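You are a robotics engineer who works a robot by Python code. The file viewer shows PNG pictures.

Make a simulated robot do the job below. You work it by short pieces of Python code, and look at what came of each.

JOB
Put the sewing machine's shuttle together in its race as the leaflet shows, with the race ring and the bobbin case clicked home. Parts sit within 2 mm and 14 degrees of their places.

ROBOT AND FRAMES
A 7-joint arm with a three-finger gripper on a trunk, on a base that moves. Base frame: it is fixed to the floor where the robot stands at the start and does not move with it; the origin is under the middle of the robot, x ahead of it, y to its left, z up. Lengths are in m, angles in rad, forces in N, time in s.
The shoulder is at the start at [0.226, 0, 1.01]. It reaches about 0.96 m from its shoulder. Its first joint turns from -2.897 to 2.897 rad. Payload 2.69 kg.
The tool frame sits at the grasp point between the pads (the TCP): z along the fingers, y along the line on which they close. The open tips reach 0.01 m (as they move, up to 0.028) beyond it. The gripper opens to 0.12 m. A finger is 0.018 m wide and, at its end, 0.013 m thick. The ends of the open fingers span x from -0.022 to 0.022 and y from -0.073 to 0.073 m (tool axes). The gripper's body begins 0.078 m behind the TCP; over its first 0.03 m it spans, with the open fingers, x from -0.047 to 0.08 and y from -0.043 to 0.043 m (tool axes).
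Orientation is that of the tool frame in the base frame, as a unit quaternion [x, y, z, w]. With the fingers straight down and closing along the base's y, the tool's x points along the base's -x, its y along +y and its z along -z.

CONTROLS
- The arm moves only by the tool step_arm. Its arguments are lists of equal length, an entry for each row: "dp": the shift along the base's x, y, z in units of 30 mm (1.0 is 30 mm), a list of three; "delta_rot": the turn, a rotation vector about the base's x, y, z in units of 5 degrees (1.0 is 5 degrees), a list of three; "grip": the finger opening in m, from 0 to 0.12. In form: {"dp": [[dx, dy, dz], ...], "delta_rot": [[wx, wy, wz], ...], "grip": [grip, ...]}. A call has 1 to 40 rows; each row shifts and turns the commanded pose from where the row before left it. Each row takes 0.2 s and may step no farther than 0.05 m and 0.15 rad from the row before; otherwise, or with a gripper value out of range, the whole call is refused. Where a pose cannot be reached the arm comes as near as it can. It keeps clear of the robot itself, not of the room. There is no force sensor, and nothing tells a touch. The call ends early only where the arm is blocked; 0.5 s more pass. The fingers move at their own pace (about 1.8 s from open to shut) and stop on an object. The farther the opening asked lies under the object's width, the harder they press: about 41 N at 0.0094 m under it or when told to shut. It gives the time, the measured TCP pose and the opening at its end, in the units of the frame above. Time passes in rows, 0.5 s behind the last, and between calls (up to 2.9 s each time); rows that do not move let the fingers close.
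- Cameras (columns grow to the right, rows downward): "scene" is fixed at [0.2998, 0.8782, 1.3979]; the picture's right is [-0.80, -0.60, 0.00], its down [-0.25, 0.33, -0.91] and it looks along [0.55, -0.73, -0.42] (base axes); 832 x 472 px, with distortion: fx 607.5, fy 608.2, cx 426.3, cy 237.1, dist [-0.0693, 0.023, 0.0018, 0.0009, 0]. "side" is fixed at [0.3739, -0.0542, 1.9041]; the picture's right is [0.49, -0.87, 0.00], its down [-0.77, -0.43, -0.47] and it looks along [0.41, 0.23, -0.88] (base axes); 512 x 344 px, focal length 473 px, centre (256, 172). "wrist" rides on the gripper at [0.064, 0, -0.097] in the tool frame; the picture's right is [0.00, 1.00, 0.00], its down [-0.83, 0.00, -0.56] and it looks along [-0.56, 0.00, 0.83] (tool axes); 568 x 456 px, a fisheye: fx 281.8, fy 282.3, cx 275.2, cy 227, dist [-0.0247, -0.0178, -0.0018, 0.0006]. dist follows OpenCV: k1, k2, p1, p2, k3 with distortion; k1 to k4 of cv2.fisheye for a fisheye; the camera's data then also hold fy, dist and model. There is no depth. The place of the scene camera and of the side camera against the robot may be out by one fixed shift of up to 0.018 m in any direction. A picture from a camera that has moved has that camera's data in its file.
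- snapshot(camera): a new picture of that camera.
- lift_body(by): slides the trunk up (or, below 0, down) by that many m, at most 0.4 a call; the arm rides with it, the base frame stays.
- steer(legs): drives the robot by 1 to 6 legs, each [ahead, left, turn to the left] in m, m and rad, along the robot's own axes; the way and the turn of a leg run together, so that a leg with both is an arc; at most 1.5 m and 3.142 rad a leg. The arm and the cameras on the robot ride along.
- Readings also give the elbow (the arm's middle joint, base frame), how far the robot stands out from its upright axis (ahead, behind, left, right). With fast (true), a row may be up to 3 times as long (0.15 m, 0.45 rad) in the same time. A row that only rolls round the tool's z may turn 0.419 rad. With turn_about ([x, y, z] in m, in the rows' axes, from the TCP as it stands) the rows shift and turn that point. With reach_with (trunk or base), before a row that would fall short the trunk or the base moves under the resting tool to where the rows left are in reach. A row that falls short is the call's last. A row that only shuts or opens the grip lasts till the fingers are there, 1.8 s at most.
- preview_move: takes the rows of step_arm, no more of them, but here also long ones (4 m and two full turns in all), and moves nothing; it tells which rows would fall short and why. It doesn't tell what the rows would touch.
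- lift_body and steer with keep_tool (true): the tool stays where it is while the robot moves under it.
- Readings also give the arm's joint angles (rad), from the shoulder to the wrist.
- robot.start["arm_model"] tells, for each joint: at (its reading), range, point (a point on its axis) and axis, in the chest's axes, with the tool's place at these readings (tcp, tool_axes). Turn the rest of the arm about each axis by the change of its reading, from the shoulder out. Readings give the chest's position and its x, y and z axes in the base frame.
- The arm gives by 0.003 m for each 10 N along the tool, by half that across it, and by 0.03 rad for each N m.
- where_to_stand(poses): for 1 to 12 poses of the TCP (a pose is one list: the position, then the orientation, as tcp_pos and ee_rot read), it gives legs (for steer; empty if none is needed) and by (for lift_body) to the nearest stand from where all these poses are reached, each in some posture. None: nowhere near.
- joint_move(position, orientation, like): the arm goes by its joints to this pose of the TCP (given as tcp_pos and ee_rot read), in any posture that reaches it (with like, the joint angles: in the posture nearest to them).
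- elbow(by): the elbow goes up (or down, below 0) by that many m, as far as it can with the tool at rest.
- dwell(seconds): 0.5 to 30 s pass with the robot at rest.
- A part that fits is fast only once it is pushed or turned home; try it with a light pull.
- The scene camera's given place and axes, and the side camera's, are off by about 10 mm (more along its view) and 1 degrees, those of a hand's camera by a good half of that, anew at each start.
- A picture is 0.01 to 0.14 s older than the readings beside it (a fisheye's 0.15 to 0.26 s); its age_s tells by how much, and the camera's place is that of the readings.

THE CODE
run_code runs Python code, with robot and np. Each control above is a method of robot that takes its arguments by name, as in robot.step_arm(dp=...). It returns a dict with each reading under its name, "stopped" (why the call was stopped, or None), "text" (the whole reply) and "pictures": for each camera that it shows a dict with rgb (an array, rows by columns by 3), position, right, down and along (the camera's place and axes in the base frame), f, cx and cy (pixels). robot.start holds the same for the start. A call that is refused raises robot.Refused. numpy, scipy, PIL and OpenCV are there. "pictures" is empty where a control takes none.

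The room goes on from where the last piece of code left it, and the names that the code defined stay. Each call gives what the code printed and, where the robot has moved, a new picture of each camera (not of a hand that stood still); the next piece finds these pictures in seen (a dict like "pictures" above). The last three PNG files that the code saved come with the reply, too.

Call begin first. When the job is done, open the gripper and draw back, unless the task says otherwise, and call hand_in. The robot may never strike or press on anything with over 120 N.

Request:
begin()

```text
The code runs in /workdir/runs/start0.
clock: 0.0
tcp_pos: [0.5286, -0.3065, 0.9997]
ee_rot: [0.0, 1.0, 0.0, 0.0]
grip_width: 0.1201
joint angles: [-0.271, 2.04, 1.297, 1.864, 1.04, 1.67, 1.454]
elbow: [0.542, 0.0518, 1.1806]
trunk travel left (down, up): [-0.587, 0.026]
robot x, y, heading: [-0.0019, 0.0012, -0.003]
stands out: [0.616, 0.306, 0.306, 0.388]
chest position: [0.1252, 0.0004, 1.0101]
chest axes: [[1.0, 0.0, 0.0], [0.0, 1.0, 0.0], [0.0, 0.0, 1.0]]
at 0 s; pictures: scene, wrist, side
```

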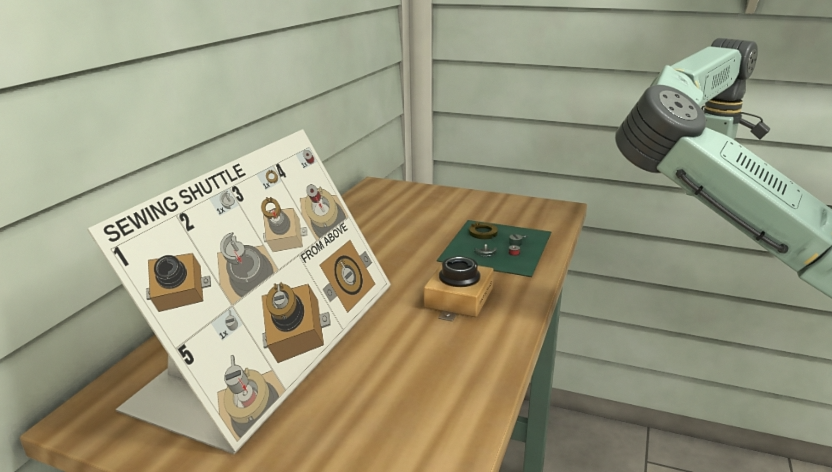

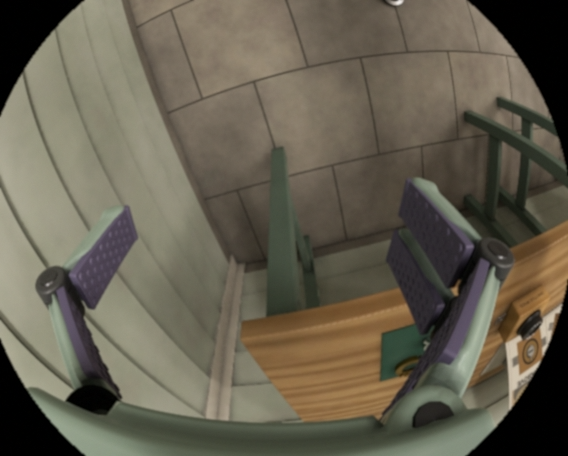

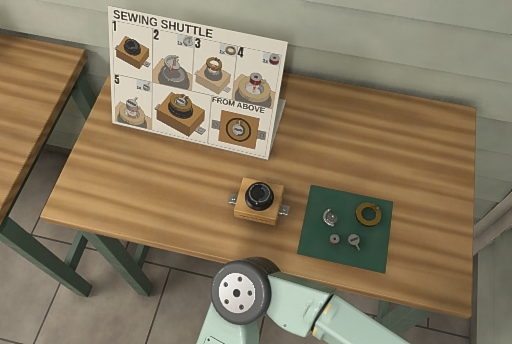

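```python
from PIL import Image
import cv2, json
s=robot.start
for k,v in s.items():
    if k!='pictures': print(k,':',v)
for c,p in s['pictures'].items():
    print(c,{k:(v if k!='rgb' else v.shape) for k,v in p.items()})
def crop(p,box,sc,name):
    im=Image.fromarray(p['rgb'] if isinstance(p,dict) else p).crop(box)
    im=im.resize((int(im.width*sc),int(im.height*sc)),Image.LANCZOS); im.save(name); return name
crop(s['pictures']['scene'],(80,120,400,460),3.5,'a.png')
crop(s['pictures']['scene'],(400,200,570,330),6,'b.png')
crop(s['pictures']['side'],(90,0,410,290),3.5,'c.png')
```

```text
stopped : None
text : clock: 0.0
tcp_pos: [0.5286, -0.3065, 0.9997]
ee_rot: [0.0, 1.0, 0.0, 0.0]
grip_width: 0.1201
joint angles: [-0.271, 2.04, 1.297, 1.864, 1.04, 1.67, 1.454]
elbow: [0.542, 0.0518, 1.1806]
trunk travel left (down, up): [-0.587, 0.026]
robot x, y, heading: [-0.0019, 0.0012, -0.003]
stands out: [0.616, 0.306, 0.306, 0.388]
chest position: [0.1252, 0.0004, 1.0101]
chest axes: [[1.0, 0.0, 0.0], [0.0, 1.0, 0.0], [0.0, 0.0, 1.0]]
clock : 0.0
tcp_pos : [0.5286, -0.3065, 0.9997]
ee_rot : [0.0, 1.0, 0.0, 0.0]
grip_width : 0.1201
joint angles : [-0.271, 2.04, 1.297, 1.864, 1.04, 1.67, 1.454]
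elbow : [0.542, 0.0518, 1.1806]
trunk travel left (down, up) : [-0.587, 0.026]
robot x, y, heading : [-0.0019, 0.0012, -0.003]
stands out : [0.616, 0.306, 0.306, 0.388]
chest position : [0.1252, 0.0004, 1.0101]
chest axes : [[1.0, 0.0, 0.0], [0.0, 1.0, 0.0], [0.0, 0.0, 1.0]]
arm_model : {'at': [-0.26983, 2.04099, 1.29661, 1.86401, 1.04022, 1.67098, 1.45456], 'range': [[-2.86234, 2.86234], [-1.15192, 2.16421], [-2.56563, 2.56563], [0.03491, 2.56563], [-2.86234, 2.86234], [-2.00713, 2.00713], [-3.00197, 3.00197]], 'point': [[0.1, 0.0, 0.1], [0.1, 0.0, 0.0], [0.1928, 0.0257, 0.0489], [0.4142, 0.0517, 0.1716], [0.4313, -0.0639, 0.2009], [0.403, -0.3059, 0.2254], [0.403, -0.3059, 0.1554]], 'axis': [[0.0, 0.0, -1.0], [0.2666, -0.9638, 0.0], [0.8593, 0.2377, 0.453], [0.4925, -0.1446, -0.8582], [-0.1158, -0.9882, 0.1001], [0.9932, -0.1164, -0.0001], [-0.0002, -0.0002, -1.0]], 'slides': [False, False, False, False, False, False, False], 'tcp': [0.4029, -0.3059, -0.01], 'tool_axes': [[-1.0, 0.0004, 0.0002], [0.0004, 1.0, -0.0002], [-0.0002, -0.0002, -1.0]]}
scene {'position': array([0.2998, 0.8782, 1.3979]), 'right': array([-0.7992, -0.601 ,  0.    ]), 'down': array([-0.2501,  0.3326, -0.9093]), 'along': array([ 0.5465, -0.7268, -0.4161]), 'f': 607.5, 'cx': 426.3, 'cy': 237.1, 'fy': 608.2, 'dist': array([-0.0693,  0.023 ,  0.0018,  0.0009,  0.    ]), 'model': 'radial', 'age_s': 0.039, 'rgb': (472, 832, 3)}
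wrist {'position': array([ 0.4634, -0.3067,  1.0966]), 'right': array([-4.4e-03,  1.0e+00,  6.0e-04]), 'down': array([0.8313, 0.0034, 0.5558]), 'along': array([ 0.5558,  0.003 , -0.8313]), 'f': 281.8, 'cx': 275.2, 'cy': 227.0, 'fy': 282.3, 'dist': array([-0.0247, -0.0178, -0.0018,  0.0006]), 'model': 'fisheye', 'age_s': 0.193, 'rgb': (456, 568, 3)}
side {'position': array([ 0.3739, -0.0542,  1.9041]), 'right': array([ 0.4898, -0.8719,  0.    ]), 'down': array([-0.7708, -0.433 , -0.4673]), 'along': array([ 0.4074,  0.2289, -0.8841]), 'f': 472.6, 'cx': 256.0, 'cy': 172.0, 'age_s': 0.034, 'rgb': (344, 512, 3)}
at 0 s; pictures: a.png, b.png, c.png
```

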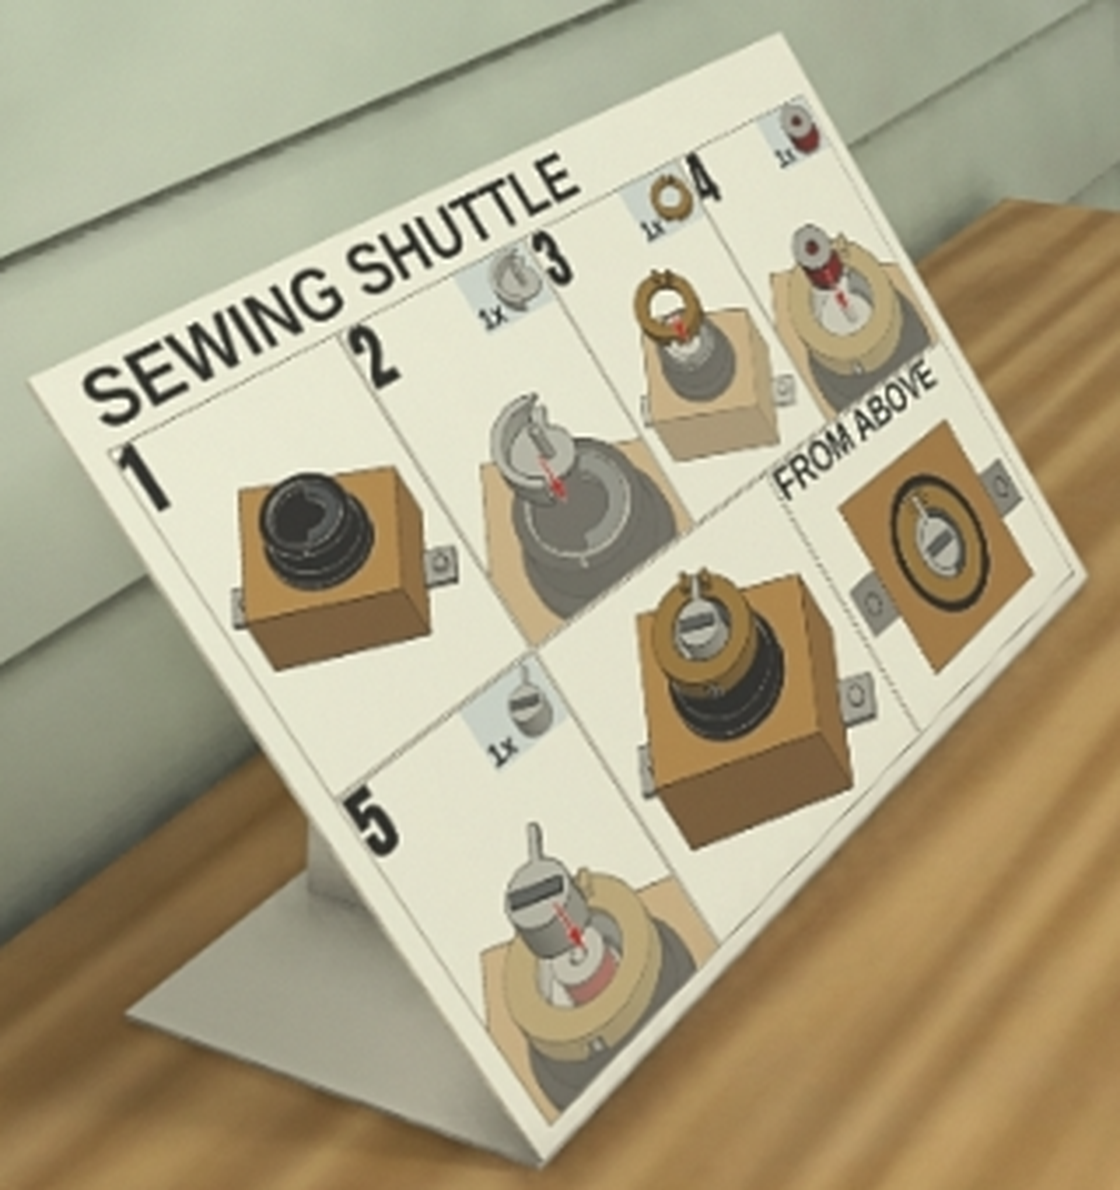

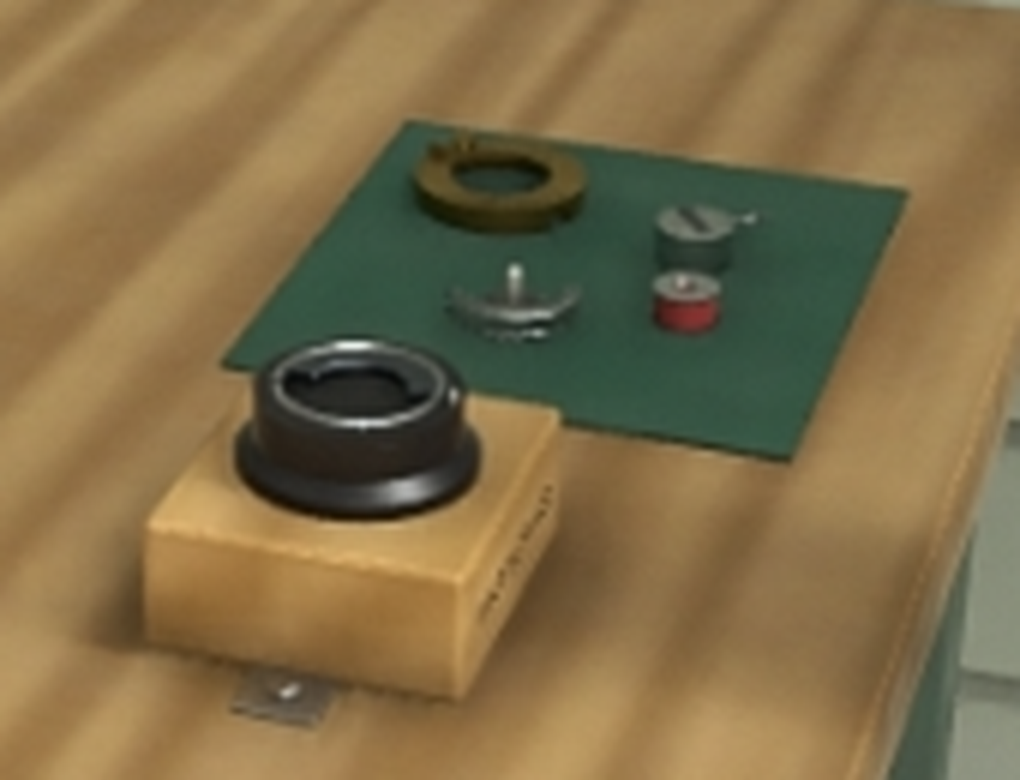

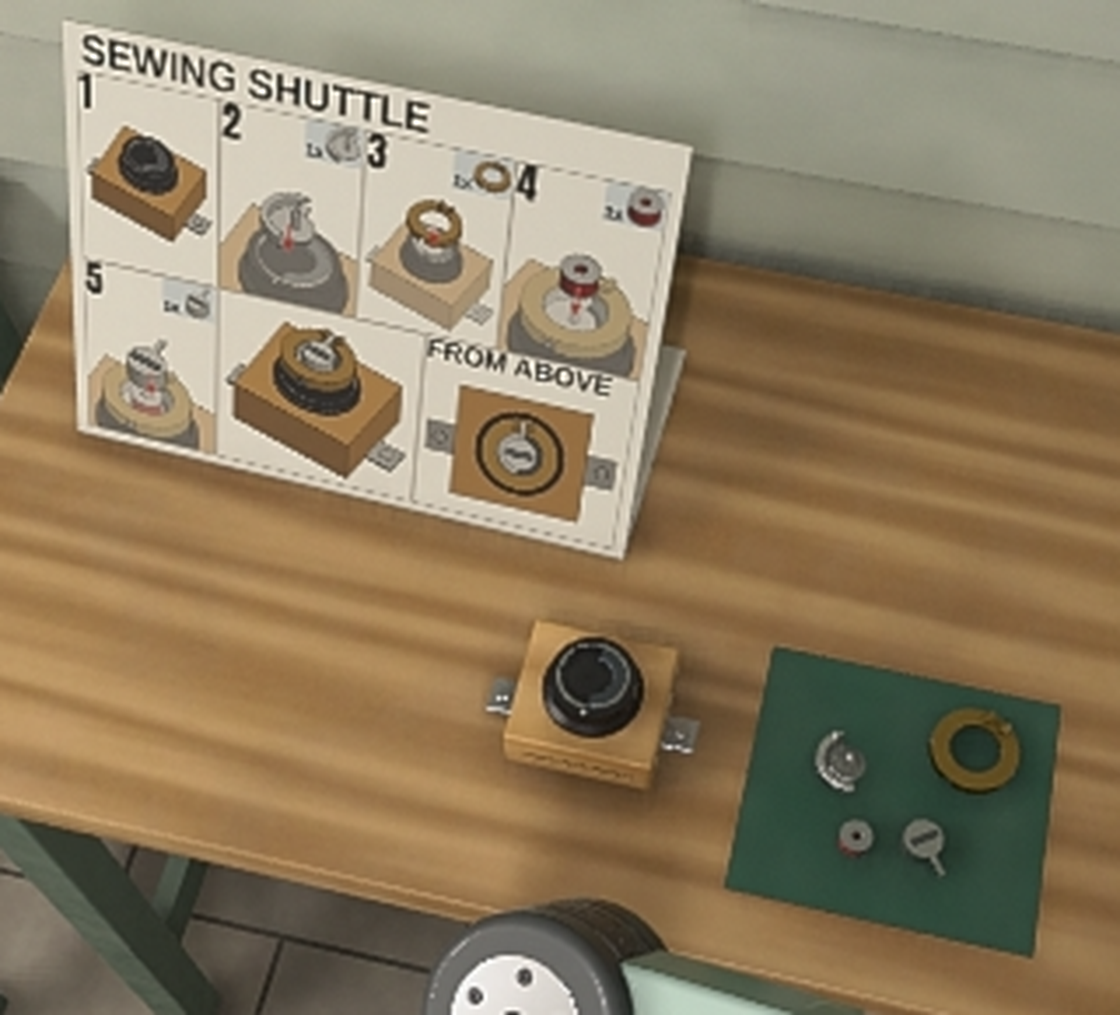

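```python
from scipy.spatial.transform import Rotation as R
from scipy.optimize import least_squares
np.set_printoptions(precision=4,suppress=True,linewidth=150)
def Kof(p): return np.array([[p['f'],0,p['cx']],[0,p.get('fy',p['f']),p['cy']],[0,0,1.]])
def Rc(p): return np.array([p['right'],p['down'],p['along']],float).T
def ray(p,uv):
    uv=np.array(uv,float).reshape(-1,1,2)
    m=p.get('model')
    if m=='fisheye': n=cv2.fisheye.undistortPoints(uv,Kof(p),np.array(p['dist'],float))
    elif m=='radial': n=cv2.undistortPoints(uv,Kof(p),np.array(p['dist'],float))
    else: n=cv2.undistortPoints(uv,Kof(p),None)
    n=n.reshape(-1,2); d=np.c_[n,np.ones(len(n))]@Rc(p).T
    d/=np.linalg.norm(d,axis=1)[:,None]
    return d[0] if len(d)==1 else d
def proj(p,X):
    X=np.array(X,float); one=X.ndim==1
    c=(X.reshape(-1,3)-p['position'])@Rc(p)
    m=p.get('model')
    if m=='fisheye':
        r=np.hypot(c[:,0],c[:,1]); th=np.arctan2(r,c[:,2]); k=p['dist']
        td=th*(1+k[0]*th**2+k[1]*th**4+k[2]*th**6+k[3]*th**8)
        s=td/np.maximum(r,1e-12)
        uv=np.c_[p['f']*s*c[:,0]+p['cx'],p['fy']*s*c[:,1]+p['cy']]
    else:
        uv=cv2.projectPoints(c,np.zeros(3),np.zeros(3),Kof(p),np.array(p['dist'],float) if m=='radial' else None)[0].reshape(-1,2)
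    return uv[0] if one else uv
def tri(obs):
    A=np.zeros((3,3));b=np.zeros(3)
    for p,uv in obs:
        d=ray(p,uv);M=np.eye(3)-np.outer(d,d);A+=M;b+=M@p['position']
    X=np.linalg.solve(A,b)
    return X,[np.round(proj(p,X)-uv,1) for p,uv in obs]
def onz(p,uv,z):
    d=ray(p,uv)
    if d.ndim==1: return p['position']+d*(z-p['position'][2])/d[2]
    return p['position']+d*((z-p['position'][2])/d[:,2])[:,None]
S0=s['pictures']['scene'];D0=s['pictures']['side']
def sc(x,y): return (400+x/6-.5,200+y/6-.5)
def sd(x,y): return (90+x/3.5-.5,y/3.5-.5)
pts={'mat far-left':(sc(222,362),sd(775,647)),'mat far-right':(sc(405,120),sd(1060,706)),'mat near-right':(sc(908,190),sd(1033,955)),'mat near-left':(sc(790,462),sd(725,886)),
'race':(sc(358,382),sd(592,677)),'ring':(sc(500,172),sd(975,747)),'bobbin':(sc(687,286),sd(856,836)),'case':(sc(694,221),sd(924,837)),'hookpin':(sc(516,268),sd(849,757)),
'blk near-left':(sc(460,580),sd(504,737)),'blk far-left':(sc(148,522),sd(536,622)),'blk near-right':(sc(560,410),sd(652,765)),
'leaf tl':((89,229),sd(64,21)),'leaf tr':((303,129),sd(692,148)),'leaf br':((390,285),sd(624,558)),'leaf bl':((235,452),sd(78,431)),
'table nr':((586,204),(470,318)),'table fr':((367,177),(476,105)),'table fl':((21,438),(110,60))}
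for k,(a,b) in pts.items(): print(k,*tri([(S0,a),(D0,b)]))
print(onz(D0,(41,217),0.75))
```

```text
mat far-left [0.8752 0.0773 0.8995] [array([1.6, 0.9]), array([ 0.2, -1.4])]
mat far-right [ 0.9291 -0.107   0.9021] [array([2.1, 1.2]), array([ 0.3, -2.1])]
mat near-right [ 0.7615 -0.1554  0.9041] [array([1.9, 0.9]), array([ 0.3, -1.9])]
mat near-left [0.7081 0.03   0.8994] [array([1.4, 0.7]), array([ 0.2, -1.2])]
race [0.7702 0.1611 0.9591] [array([1.9, 1.1]), array([ 0.2, -1.5])]
ring [ 0.8681 -0.0695  0.9123] [array([1.8, 1. ]), array([ 0.2, -1.7])]
bobbin [ 0.7744 -0.028   0.9136] [array([1.9, 1. ]), array([ 0.3, -1.8])]
case [ 0.7934 -0.0657  0.9167] [array([1.8, 0.9]), array([ 0.3, -1.7])]
hookpin [ 0.8197 -0.0014  0.9168] [array([1.9, 1. ]), array([ 0.3, -1.8])]
blk near-left [0.7159 0.1949 0.9339] [array([1.8, 1. ]), array([ 0.2, -1.4])]
blk far-left [0.7969 0.2185 0.9339] [array([1.6, 0.9]), array([ 0.1, -1.2])]
blk near-right [0.7435 0.103  0.9358] [array([1.2, 0.6]), array([ 0.2, -0.9])]
leaf tl [0.9265 0.6347 1.1466] [array([-0.4, -0.4]), array([0. , 0.3])]
leaf tr [1.0263 0.2369 1.1518] [array([1.2, 1. ]), array([-0.1, -1.2])]
leaf br [0.8845 0.1994 0.8993] [array([1. , 0.6]), array([ 0.1, -0.8])]
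leaf bl [0.7818 0.5972 0.8965] [array([-0.2, -0.2]), array([-0. ,  0.1])]
table nr [ 0.7641 -0.3453  0.9005] [array([3.5, 1.4]), array([ 0.6, -4. ])]
table fr [ 1.2929 -0.1959  0.8975] [array([0.7, 0.4]), array([ 0.1, -0.8])]
table fl [0.9575 0.7389 0.9067] [array([14.8,  8.5]), array([-1.3, -6.8])]
[0.5121 0.672  0.75  ]
at 0 s; pictures: none, as the robot has not moved
```

```python
R0=R.from_quat([0,1,0,0])
def ori(yaw,pitch=0,roll=0):
    # yaw about base z; pitch>0 swings the fingers forward
    return R.from_euler('z',yaw,degrees=True)*R.from_euler('y',-pitch,degrees=True)*R.from_euler('x',roll,degrees=True)*R0
class St: pass
st=St(); st.p=np.array(s['tcp_pos']); st.r=R.from_quat(s['ee_rot']); st.g=0.12; st.last=s
LOG=[]
def rows_to(p,r,g,vs=0.03,va=0.12,p0=None,r0=None):
    p0=st.p if p0 is None else p0; r0=st.r if r0 is None else r0
    d=np.array(p,float)-p0; w=(r*r0.inv()).as_rotvec()
    n=max(1,int(np.ceil(max(np.linalg.norm(d)/vs,np.linalg.norm(w)/va)-1e-9)))
    return [list(d/n/0.03)]*n,[list(w/n/np.radians(5))]*n,[g]*n
def rep(o):
    mp=np.array(o['tcp_pos']);mr=R.from_quat(o['ee_rot'])
    print('t',o['clock'],'tcp',mp,'err mm',np.round((mp-st.p)*1e3,1),'rot err deg',np.round(np.degrees((mr*st.r.inv()).as_rotvec()),2),'grip',o['grip_width'],'stopped',o['stopped'])
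def go(p=None,r=None,g=None,vs=0.03,va=0.12,hold=0,quiet=False,**kw):
    p=st.p if p is None else np.array(p,float); r=st.r if r is None else r; g=st.g if g is None else g
    a,b,c=rows_to(p,r,g,vs,va)
    a+=[[0,0,0]]*hold;b+=[[0,0,0]]*hold;c+=[g]*hold
    for i in range(0,len(a),40):
        o=robot.step_arm(dp=a[i:i+40],delta_rot=b[i:i+40],grip=c[i:i+40],**kw)
        if o['stopped']: break
    st.p=p.copy();st.r=r;st.g=g;st.last=o
    if not quiet or o['stopped']: rep(o)
    if o['stopped']:
        print(o['text']); st.p=np.array(o['tcp_pos']);st.r=R.from_quat(o['ee_rot'])
        raise RuntimeError('stopped')
    return o
def prev(p,r):
    a,b,c=rows_to(p,r,st.g,0.045,0.14)
    print(robot.preview_move(dp=a,delta_rot=b,grip=c)['text'])
prev([0.78,-0.04,1.06],ori(15))
for P in ([0.87,-0.07,0.91],[0.77,0.16,0.96]):
    for yw in (-75,-30,15,60,105,150):
        print(P,yw,end=' ');prev(P,ori(yw))
```

```text
every row is in reach
[0.87, -0.07, 0.91] -75 would fall short: row 7, 8, 9, 10 (row 7: joint 6, 7 at its end (1 is at the shoulder); short by 0.004 m and 0.017 rad; another posture of the arm reaches the last pose; with reach_with the robot looks for a place from which the rows are in reach)
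[0.87, -0.07, 0.91] -30 every row is in reach
[0.87, -0.07, 0.91] 15 every row is in reach
[0.87, -0.07, 0.91] 60 every row is in reach
[0.87, -0.07, 0.91] 105 every row is in reach
[0.87, -0.07, 0.91] 150 every row is in reach
[0.77, 0.16, 0.96] -75 would fall short: row 8, 9, 10, 11, 12 (row 8: joint 6, 7 at its end (1 is at the shoulder); short by 0.005 m and 0.017 rad; another posture of the arm reaches the last pose; with reach_with the robot looks for a place from which the rows are in reach)
[0.77, 0.16, 0.96] -30 would fall short: row 11, 12 (row 11: joint 6, 7 at its end (1 is at the shoulder); short by 0.006 m and 0.0 rad; another posture of the arm reaches the last pose; with reach_with the robot looks for a place from which the rows are in reach)
[0.77, 0.16, 0.96] 15 every row is in reach
[0.77, 0.16, 0.96] 60 every row is in reach
[0.77, 0.16, 0.96] 105 every row is in reach
[0.77, 0.16, 0.96] 150 every row is in reach
at 0 s; pictures: scene, wrist, side
```

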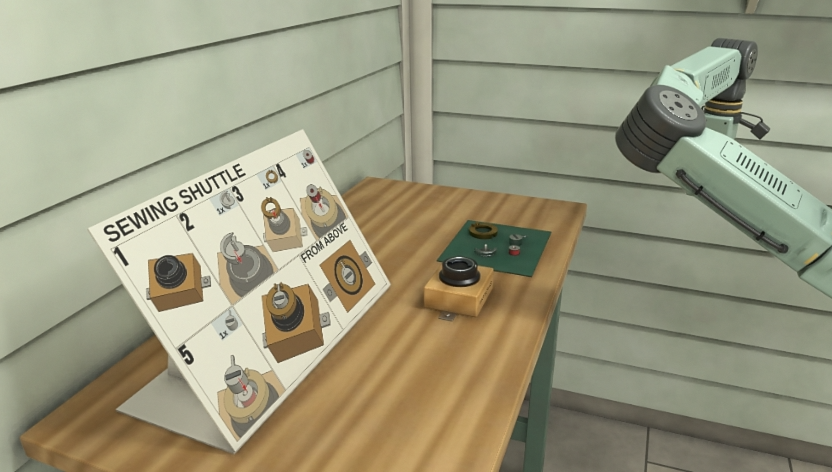

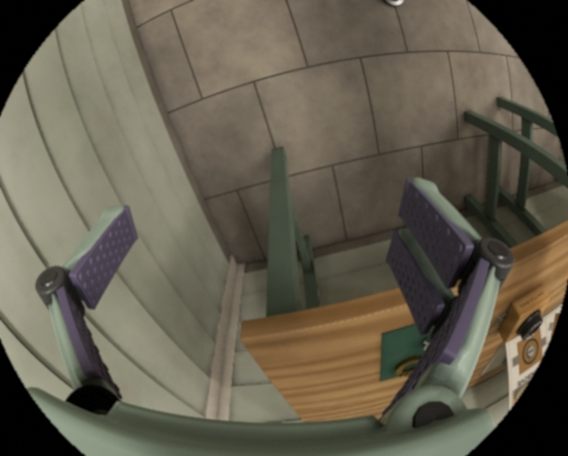

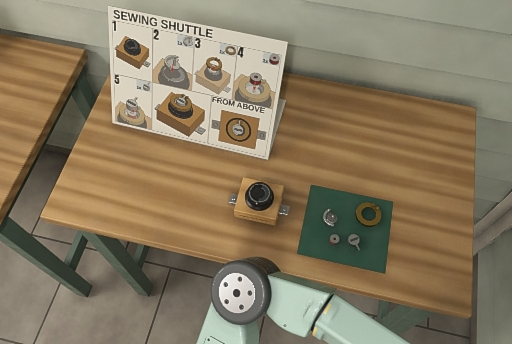

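```python
go([0.53,-0.30,1.07])
o=go([0.78,-0.04,1.06],ori(15))
print(o['text']); print(o['pictures'].keys())
```

```text
t 1.1 tcp [ 0.5289 -0.3008  1.0725] err mm [-1.1 -0.8  2.5] rot err deg [0. 0. 0.] grip 0.1201 stopped None
t 4.1 tcp [ 0.7794 -0.0382  1.0594] err mm [-0.6  1.8 -0.6] rot err deg [-0.03  0.23 -0.05] grip 0.1201 stopped None
clock: 4.1
tcp_pos: [0.7794, -0.0382, 1.0594]
ee_rot: [-0.13, 0.991, 0.0, -0.002]
grip_width: 0.1201
joint angles: [-0.602, 1.923, 1.246, 1.25, 1.312, 1.977, 2.121]
elbow: [0.5208, 0.1598, 1.1436]
joints allow a turn about the tool's z of: [0.873, -5.236]
trunk travel left (down, up): [-0.587, 0.026]
robot x, y, heading: [-0.0019, 0.0012, -0.003]
stands out: [0.833, 0.306, 0.306, 0.306]
chest position: [0.1252, 0.0004, 1.0102]
chest axes: [[1.0, 0.0, -0.0001], [0.0, 1.0, 0.0], [0.0001, 0.0, 1.0]]
dict_keys([])
at 4 s; pictures: scene, wrist, side
```

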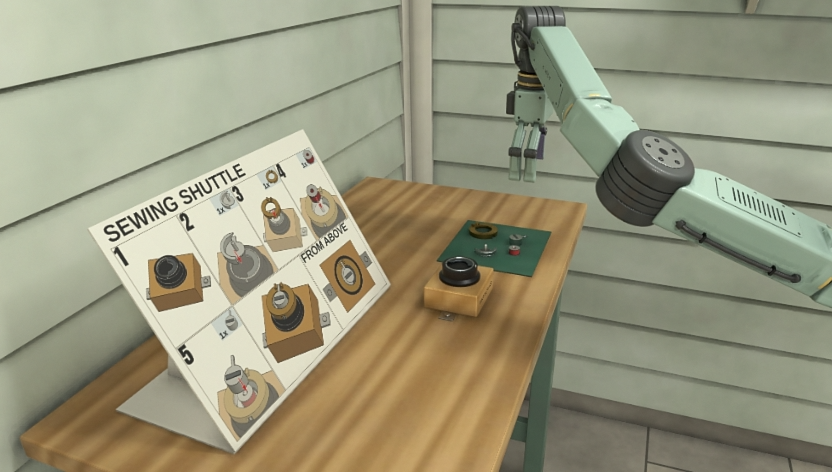

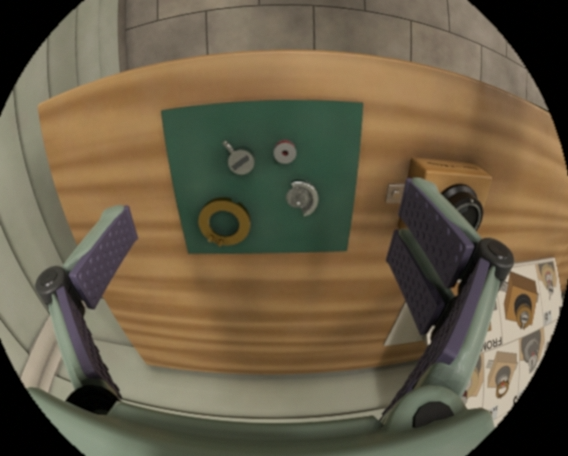

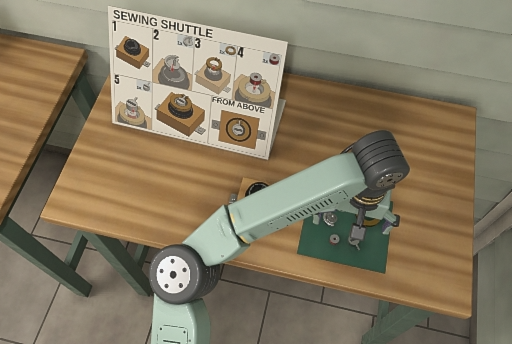

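```python
LB=np.array([0.7818,0.5972,0.8965]);Lr=np.array([0.8845,0.1994,0.8993])-LB;Lr/=np.linalg.norm(Lr)
Lu=np.array([0.9265,0.6347,1.1466])-LB;Lu/=np.linalg.norm(Lu);Ln=np.cross(Lr,Lu);print(Ln)
CAM=np.array([0.064,0,-0.097])
def leafpose(u,v,d,pitch=25.7):
    r=ori(14.5,pitch); c=LB+u*Lr+v*Lu+d*Ln
    return c-r.apply(CAM),r
def snap(cam='wrist'):
    o=robot.snapshot(camera=cam); p=o['pictures'][cam]
    p['tcp']=np.array(o['tcp_pos']);p['q']=np.array(o['ee_rot']);p['grip']=o['grip_width'];p['cmd']=(st.p.copy(),st.r)
    LOG.append(p); p['id']=len(LOG)-1
    return p
for u,v in ((0.33,0.18),(0.15,0.18),(0.06,0.08),(0.33,0.08)):
    P,r=leafpose(u,v,0.18);print(P,end=' ');prev(P,r)
go([0.76,0.10,1.12],ori(14.5,25.7))
P,r=leafpose(0.30,0.185,0.185);o=go(P,r,hold=2);print(o['elbow'],o['joint angles'])
p=snap();print({k:v for k,v in p.items() if k!='rgb'})
```

```text
[-0.832  -0.2112  0.513 ]
[0.9005 0.2878 1.0859] every row is in reach
[0.8555 0.4621 1.0847] would fall short: row 10, 11, 12 (row 10: joint 7 at its end (1 is at the shoulder); short by 0.031 m and 0.035 rad; no clear posture reaches the last pose from here; it does with the base 0.071 m ahead and 0.071 to the left; it does with the tool turned by [0.419, -0.279, 0.157] rad about the base axes; with reach_with the robot looks for a place from which the rows are in reach)
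[0.7833 0.5364 0.9983] would fall short: row 11, 12, 13 (row 11: joint 7 at its end (1 is at the shoulder); short by 0.039 m and 0.035 rad; another posture of the arm reaches the last pose; with reach_with the robot looks for a place from which the rows are in reach)
[0.8508 0.2749 1.0001] every row is in reach
t 5.8 tcp [0.76   0.099  1.1192] err mm [ 0.  -1.  -0.8] rot err deg [ 0.33 -0.    0.07] grip 0.1201 stopped None
t 8.3 tcp [0.8916 0.3161 1.0937] err mm [ 0.3 -0.3  1.1] rot err deg [ 0.11 -0.03  0.02] grip 0.1201 stopped None
[0.4779, 0.2225, 1.1419] [-0.827, 1.915, 1.237, 0.679, 1.672, 1.6, 3.005]
Traceback (most recent call last):
  File "code5", line 17, in <module>
    p=snap();print({k:v for k,v in p.items() if k!='rgb'})
  File "code5", line 10, in snap
    p['tcp']=np.array(o['tcp_pos']);p['q']=np.array(o['ee_rot']);p['grip']=o['grip_width'];p['cmd']=(st.p.copy(),st.r)
                      ~^^^^^^^^^^^
KeyError: 'tcp_pos'
at 8 s; pictures: scene, wrist, side
```

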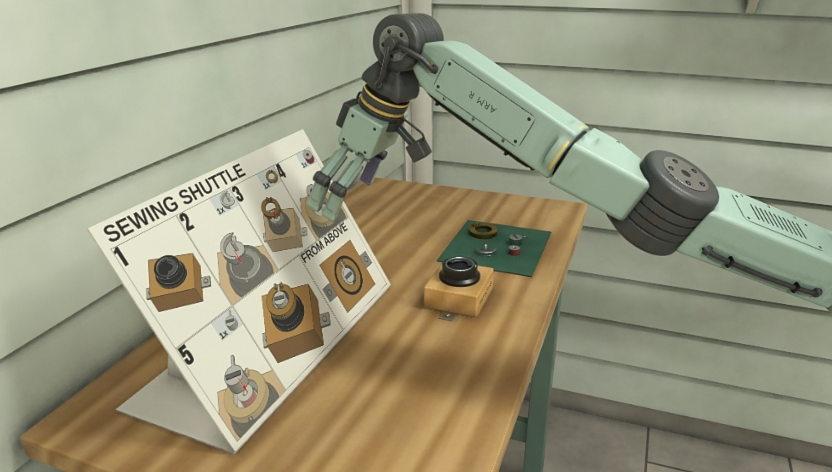

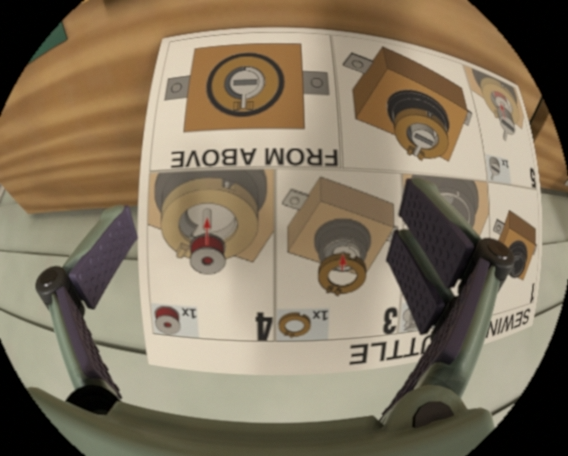

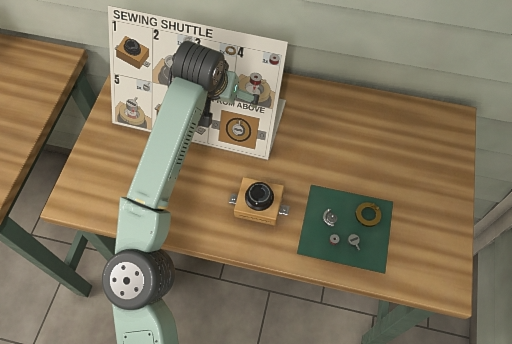

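```python
o=robot.snapshot(camera='wrist');print({k:v for k,v in o.items() if k!='pictures'})
def snap(cam='wrist',n=1):
    ims=[]
    for i in range(n):
        o=robot.snapshot(camera=cam); p=dict(o['pictures'][cam]); ims.append(p['rgb'].astype(np.float32))
    p['f32']=np.mean(ims,0); p['rgb']=np.clip(p['f32']+.5,0,255).astype(np.uint8)
    o=st.last
    p['tcp']=np.array(o['tcp_pos']);p['q']=np.array(o['ee_rot']);p['grip']=o['grip_width'];p['cmd']=(st.p.copy(),st.r);p['cam']=cam;p['j']=o['joint angles']
    LOG.append(p); p['id']=len(LOG)-1
    return p
def rect(p,O,ex,ey,w,h,res):
    # picture of the plane through O (centre); ex right, ey up
    nx,ny=int(round(w/res)),int(round(h/res))
    xs=(np.arange(nx)-(nx-1)/2)*res; ys=-(np.arange(ny)-(ny-1)/2)*res
    X=np.array(O)+xs[None,:,None]*np.array(ex)+ys[:,None,None]*np.array(ey)
    uv=proj(p,X.reshape(-1,3)).reshape(ny,nx,2).astype(np.float32)
    return np.clip(cv2.remap(p.get('f32',p['rgb']),uv[...,0],uv[...,1],cv2.INTER_CUBIC),0,255).astype(np.uint8)
def sharp(im,sig=3,a=0.8):
    f=im.astype(np.float32);return np.clip(f+a*(f-cv2.GaussianBlur(f,(0,0),sig)),0,255).astype(np.uint8)
def save(im,name): Image.fromarray(im).save(name)
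p=snap(n=3);print({k:v for k,v in p.items() if k not in('rgb','f32')})
save(sharp(rect(p,LB+0.28*Lr+0.13*Lu,Lr,Lu,0.28,0.26,0.00022),5),'a.png')
```

```text
{'stopped': None, 'text': 'taken', 'taken': ''}
{'position': array([0.7952, 0.2917, 1.1518]), 'right': array([-0.2527,  0.9675,  0.0009]), 'down': array([0.4913, 0.1275, 0.8616]), 'along': array([ 0.8335,  0.2182, -0.5076]), 'f': 281.8, 'cx': 275.2, 'cy': 227.0, 'fy': 282.3, 'dist': array([-0.0247, -0.0178, -0.0018,  0.0006]), 'model': 'fisheye', 'age_s': 0.188, 'tcp': array([0.8916, 0.3161, 1.0937]), 'q': array([-0.123,  0.967,  0.029,  0.221]), 'grip': 0.1201, 'cmd': (array([0.8913, 0.3164, 1.0926]), Rotation.from_matrix(array([[-0.8724, -0.2504,  0.4198],
                            [-0.2256,  0.9681,  0.1086],
                            [-0.4337,  0.    , -0.9011]]))), 'cam': 'wrist', 'j': [-0.827, 1.915, 1.237, 0.679, 1.672, 1.6, 3.005], 'id': 0}
at 8 s; pictures: a.png
```

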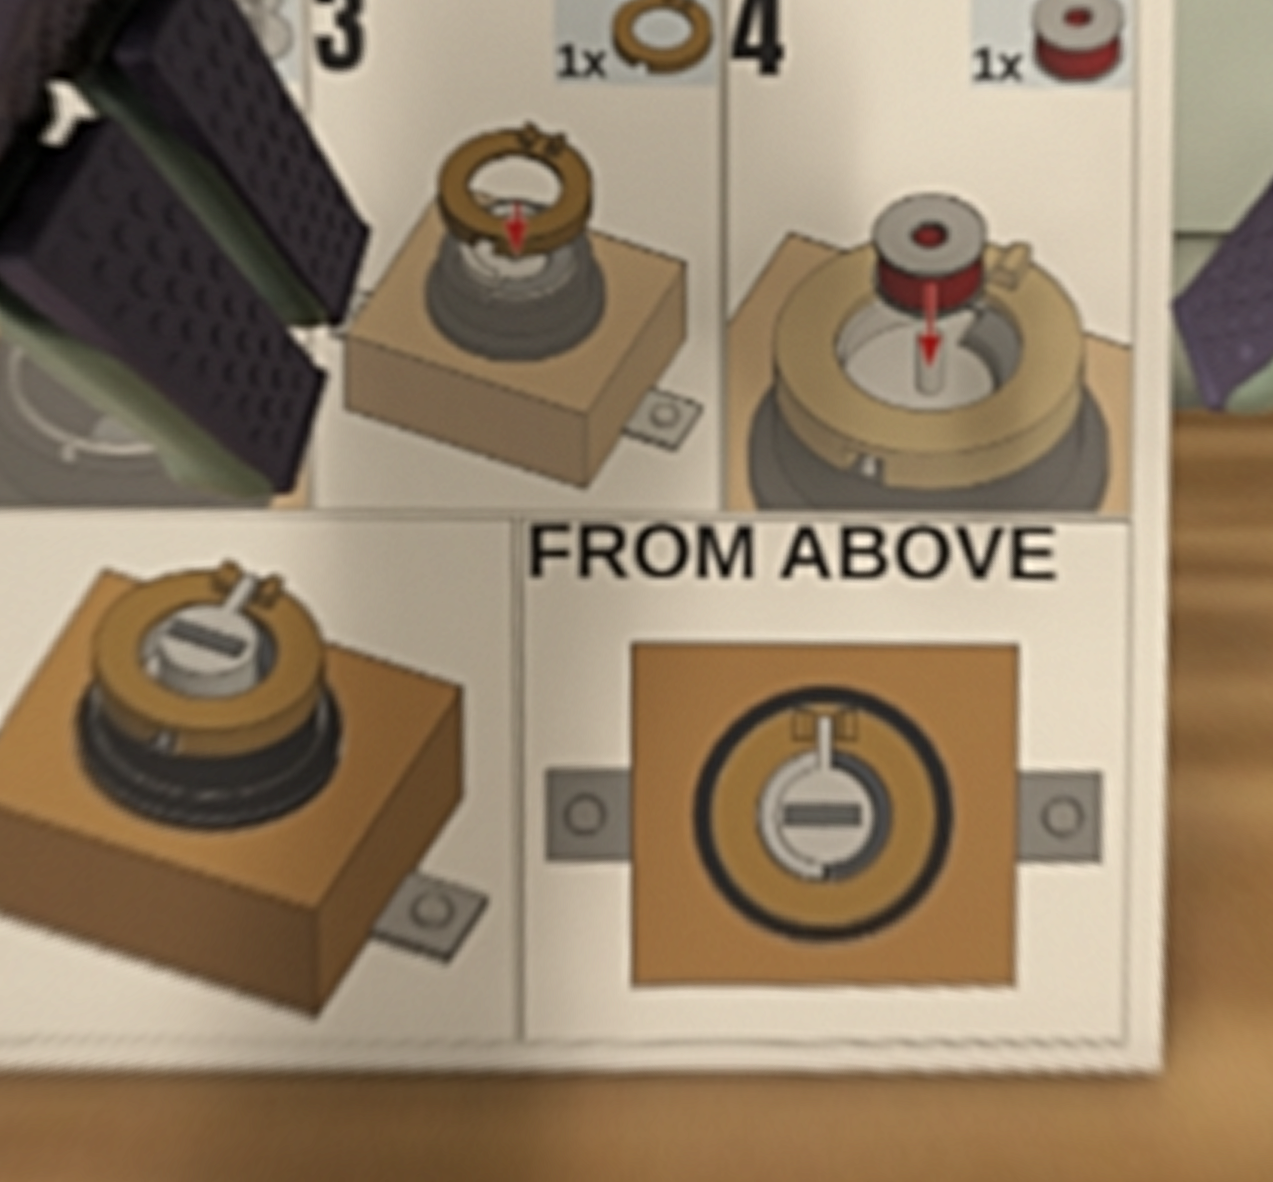

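```python
TIPS=np.array([[x,y,z] for x in(-0.022,0.022) for y in(-0.075,0.075) for z in (0.012,-0.04)]+[[x,y,-0.09] for x in(-0.047,0.08) for y in(-0.045,0.045)])
def leafclear(P,r): return np.min((P+r.apply(TIPS)-LB)@Ln)
def lookpose(T,d,yaw,pitch):
    r=ori(yaw,pitch); ax=r.apply([-0.56,0,0.83]); ax/=np.linalg.norm(ax)
    return np.array(T)-ax*d-r.apply(CAM),r
for u,v,d,yw,pt in((0.15,0.17,0.19,35,25),(0.15,0.17,0.2,45,25),(0.15,0.16,0.19,35,15),(0.10,0.08,0.21,45,25)):
    P,r=lookpose(LB+u*Lr+v*Lu,d,yw,pt);print(P,leafclear(P,r));prev(P,r)
```

```text
[0.8514 0.4372 1.0804] 0.02653770868917947
every row is in reach
[0.8525 0.4226 1.0856] 0.02286873798253919
every row is in reach
[0.8525 0.4402 1.0824] 0.024317288271813856
would fall short: row 1, 2, 3 (row 1: joint 7 at its end (1 is at the shoulder); short by 0.025 m and 0.07 rad; no clear posture reaches the last pose from here; it does with the base 0.2 m ahead and 0.0 to the left; it does with the tool turned by [0.297, -0.436, 0.0] rad about the base axes; with reach_with the robot looks for a place from which the rows are in reach)
[0.7892 0.4534 1.0131] 0.03183357132757643
every row is in reach
at 8 s; pictures: scene, wrist, side
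```

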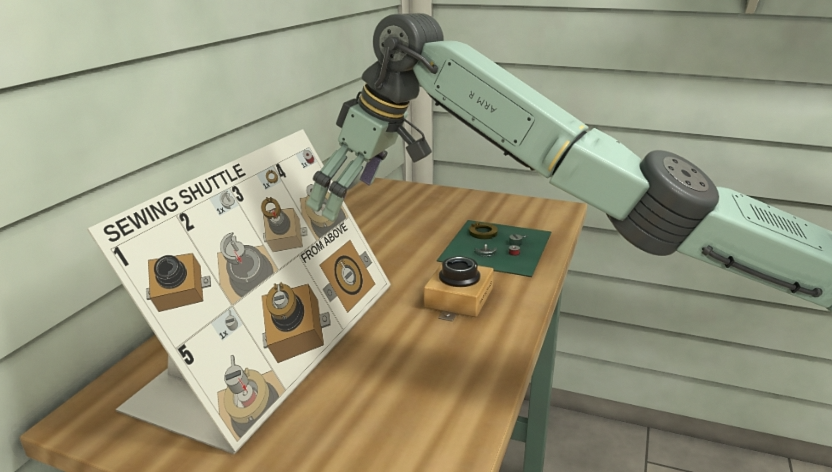

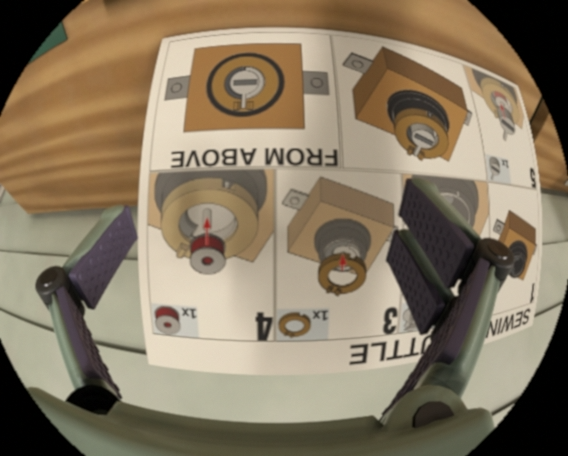

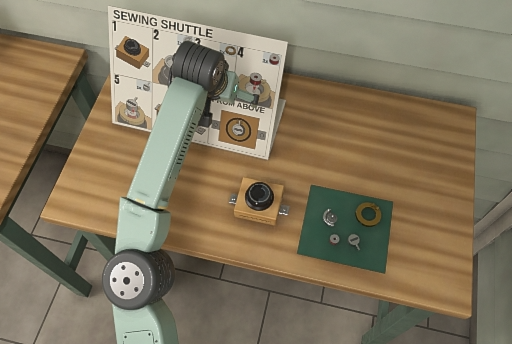

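```python
P,r=lookpose(LB+0.15*Lr+0.17*Lu,0.20,35,25);print(leafclear(P,r))
go(st.p+0.015*Ln,ori(25,25));go(P,r,hold=2)
p=snap(n=3)
save(sharp(rect(p,LB+0.12*Lr+0.185*Lu,Lr,Lu,0.24,0.15,0.00018),6),'a.png')
P,r=lookpose(LB+0.10*Lr+0.08*Lu,0.215,40,25);print(leafclear(P,r))
go(P,r,hold=2)
p=snap(n=3)
save(sharp(rect(p,LB+0.13*Lr+0.07*Lu,Lr,Lu,0.26,0.15,0.0002),6),'b.png')
go([0.76,0.25,1.10],ori(30,15))
```

```text
0.036059916309273785
t 9.1 tcp [0.8788 0.3144 1.1002] err mm [-0.   1.1 -0.1] rot err deg [-0.16  0.11  0.17] grip 0.1201 stopped None
t 10.8 tcp [0.8442 0.433  1.086 ] err mm [-0.2  0.7  0.4] rot err deg [-0.16  0.14 -0.11] grip 0.1201 stopped None
0.04340053397420027
t 12.5 tcp [0.7814 0.457  1.0166] err mm [0.2 1.2 0.9] rot err deg [-0.11 -0.12  0.1 ] grip 0.1201 stopped None
t 14.5 tcp [0.7598 0.2517 1.1003] err mm [-0.2  1.7  0.3] rot err deg [-0.18 -0.03 -0.21] grip 0.1201 stopped None
at 14 s; pictures: scene, wrist, side, a.png, b.png
```

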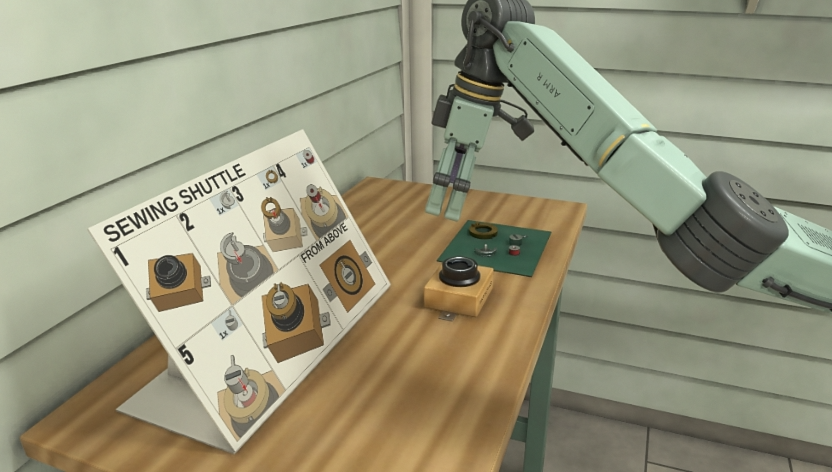

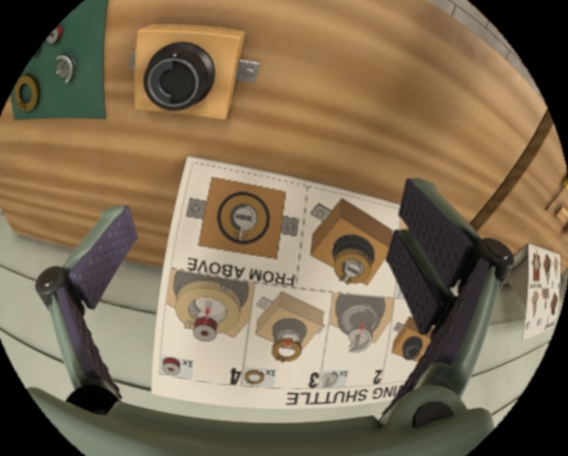

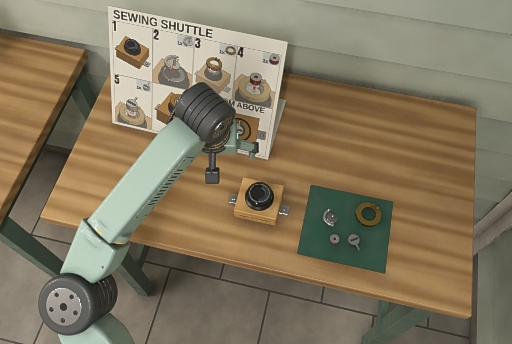

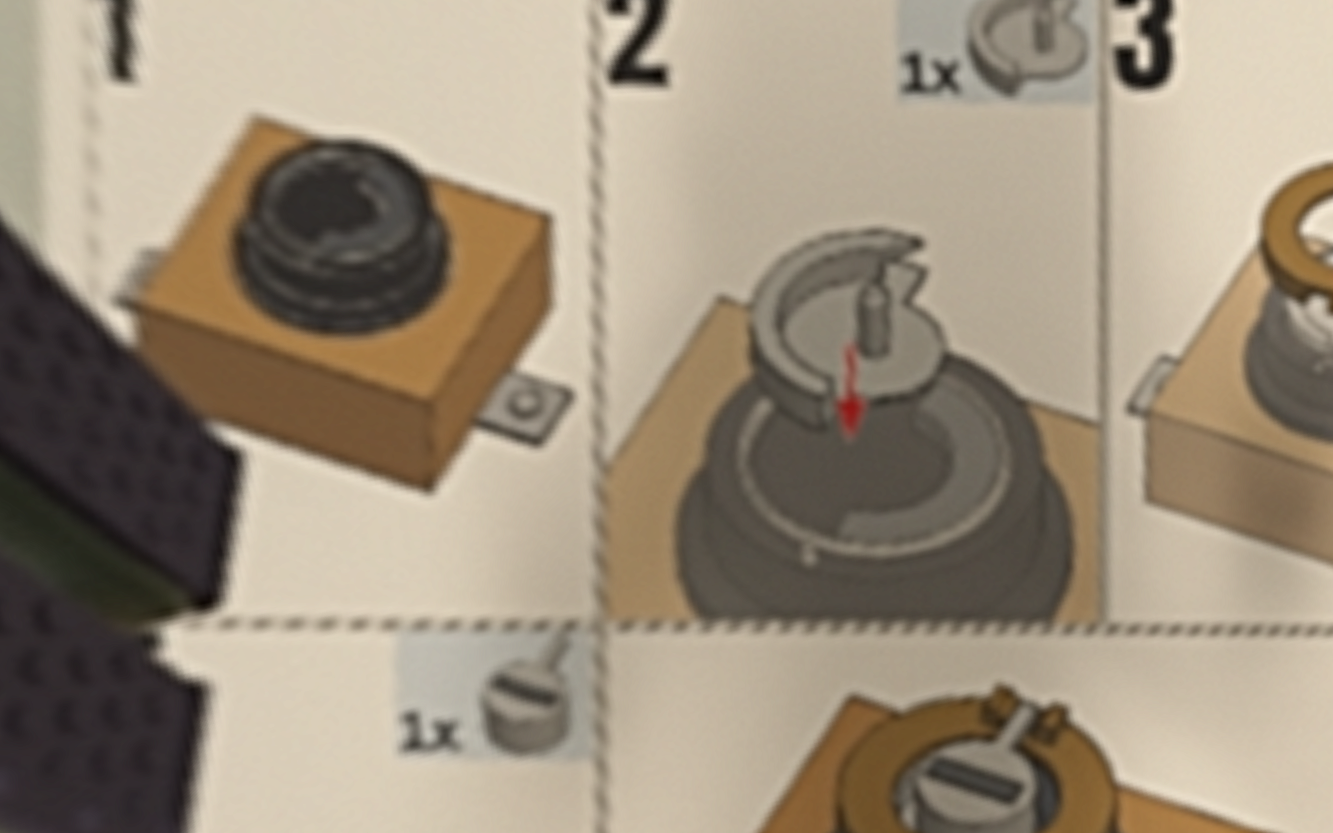

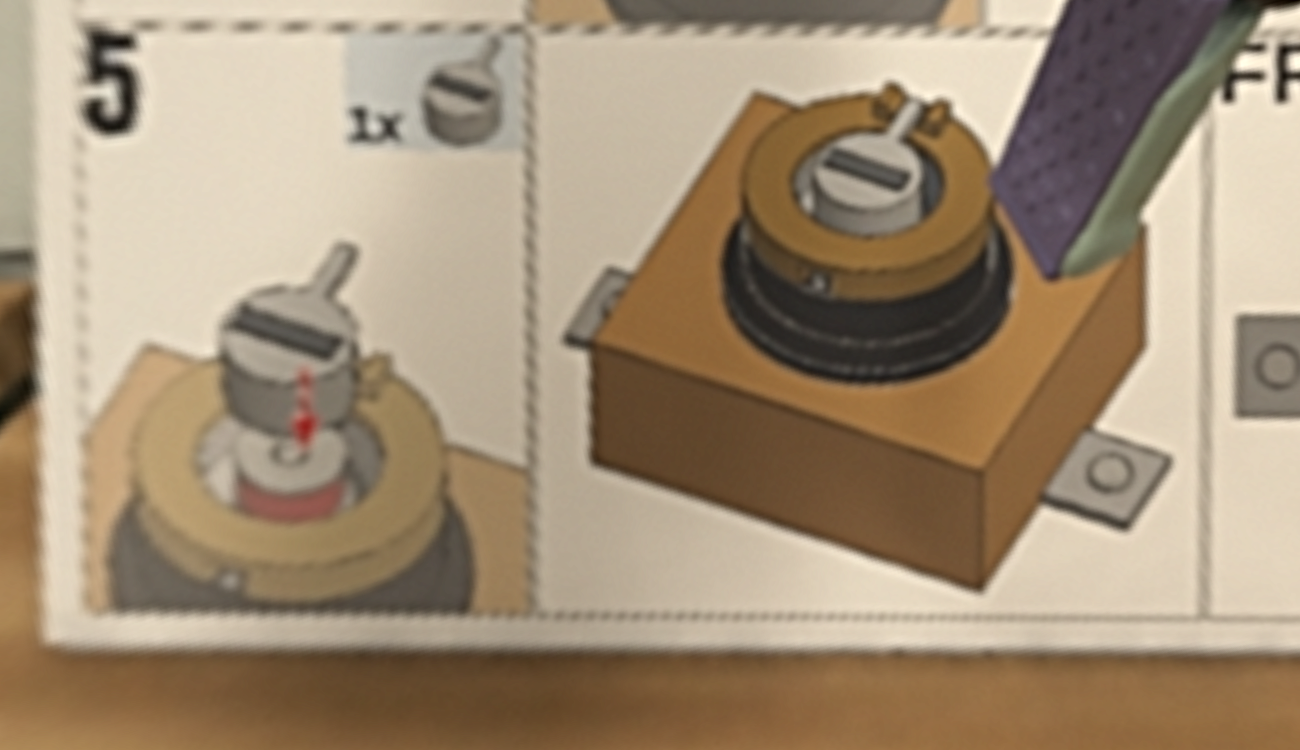

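```python
RC=np.array([0.770,0.161,0.959])
def view(p,c,w=0.09,res=0.00015,yaw=15):
    a=np.radians(yaw);ey=np.array([np.cos(a),np.sin(a),0]);ex=np.array([np.sin(a),-np.cos(a),0])
    return rect(p,c,ex,ey,w,w,res)
def gam(im,g=0.6): return (255*(im/255.)**g).astype(np.uint8)
def tile(ims,n):
    ims=list(ims)
    while len(ims)%n: ims.append(np.zeros_like(ims[0]))
    return np.vstack([np.hstack(ims[i:i+n]) for i in range(0,len(ims),n)])
vs=[]
for yw,dz,off in((15,0.10,0.0),(15,0.035,0.04),(15,0.035,0.0),(60,0.035,0.02),(105,0.035,0.02),(150,0.035,0.02),(195,0.035,0.02),(105,0.10,0.02)):
    a=np.radians(yw);P=RC+[off*np.cos(a),off*np.sin(a),dz]
    go(P,ori(yw),hold=2);p=snap(n=3);vs.append(p)
    rt=R.from_quat(p['q'])
    print(p['id'],rt.inv().apply(p['position']-p['tcp']),rt.inv().apply(p['along']),rt.inv().apply(p['right']),p['j'])
save(tile([gam(view(p,RC,0.08,0.0002)) for p in vs],4),'a.png')
save(tile([p['rgb'] for p in vs],3),'b.png')
```

```text
t 15.7 tcp [0.7694 0.163  1.0575] err mm [-0.6  2.  -1.5] rot err deg [-0.13  0.1   0.06] grip 0.1201 stopped None
3 [ 0.065  -0.0015 -0.0981] [-0.5564 -0.0003  0.8309] [0.002  1.0001 0.0019] [-0.929, 1.911, 1.244, 1.197, 1.347, 1.988, 2.508]
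t 16.9 tcp [0.8081 0.1716 0.9933] err mm [-0.5  0.2 -0.7] rot err deg [-0.24  0.08  0.06] grip 0.1201 stopped None
4 [ 0.0633 -0.002  -0.096 ] [-0.5548  0.0021  0.8319] [ 0.0024  1.     -0.001 ] [-0.878, 1.868, 1.389, 1.126, 1.368, 1.857, 2.576]
t 17.8 tcp [0.7701 0.1618 0.9936] err mm [ 0.1  0.8 -0.4] rot err deg [-0.11 -0.01  0.06] grip 0.1201 stopped None
5 [ 0.0649 -0.0009 -0.0964] [-0.5558  0.0012  0.8314] [0.0036 1.     0.0009] [-0.995, 1.864, 1.344, 1.34, 1.325, 1.848, 2.466]
t 19.7 tcp [0.7799 0.1791 0.9933] err mm [-0.1  0.8 -0.7] rot err deg [-0.41  0.03  0.  ] grip 0.1201 stopped None
6 [ 0.0627 -0.0001 -0.0965] [-0.5569  0.0035  0.8306] [ 0.0044  1.     -0.0013] [-0.984, 1.899, 1.408, 1.26, 1.293, 1.817, 1.758]
t 21.6 tcp [0.7656 0.181  0.9928] err mm [ 0.8  0.7 -1.2] rot err deg [ 0.02 -0.16  0.02] grip 0.1201 stopped None
7 [ 0.0641  0.0008 -0.0972] [-0.5568  0.0009  0.8306] [0.0032 1.     0.0011] [-1.044, 1.948, 1.447, 1.337, 1.229, 1.766, 0.96]
t 23.5 tcp [0.7531 0.172  0.993 ] err mm [ 0.4  1.  -1. ] rot err deg [0.17 0.19 0.09] grip 0.1201 stopped None
8 [ 0.0631  0.0009 -0.0962] [-0.5544  0.0038  0.8321] [ 0.0044  1.     -0.0017] [-1.075, 2.014, 1.504, 1.398, 1.143, 1.707, 0.155]
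t 25.4 tcp [0.751  0.1578 0.9941] err mm [0.3 2.  0.1] rot err deg [-0.   -0.   -0.05] grip 0.1201 stopped None
9 [ 0.0642  0.0017 -0.0956] [-0.5553  0.0028  0.8317] [0.0068 1.     0.0012] [-1.065, 1.986, 1.463, 1.428, 1.173, 1.728, -0.679]
t 28.7 tcp [0.7663 0.1801 1.0576] err mm [ 1.5 -0.2 -1.4] rot err deg [-0.  -0.  -0.3] grip 0.1201 stopped None
10 [ 0.0635  0.0011 -0.0974] [-0.555   0.0037  0.8318] [ 0.005   1.     -0.0011] [-0.972, 1.955, 1.309, 1.19, 1.288, 1.941, 0.991]
at 29 s; pictures: scene, wrist, side, a.png, b.png
```

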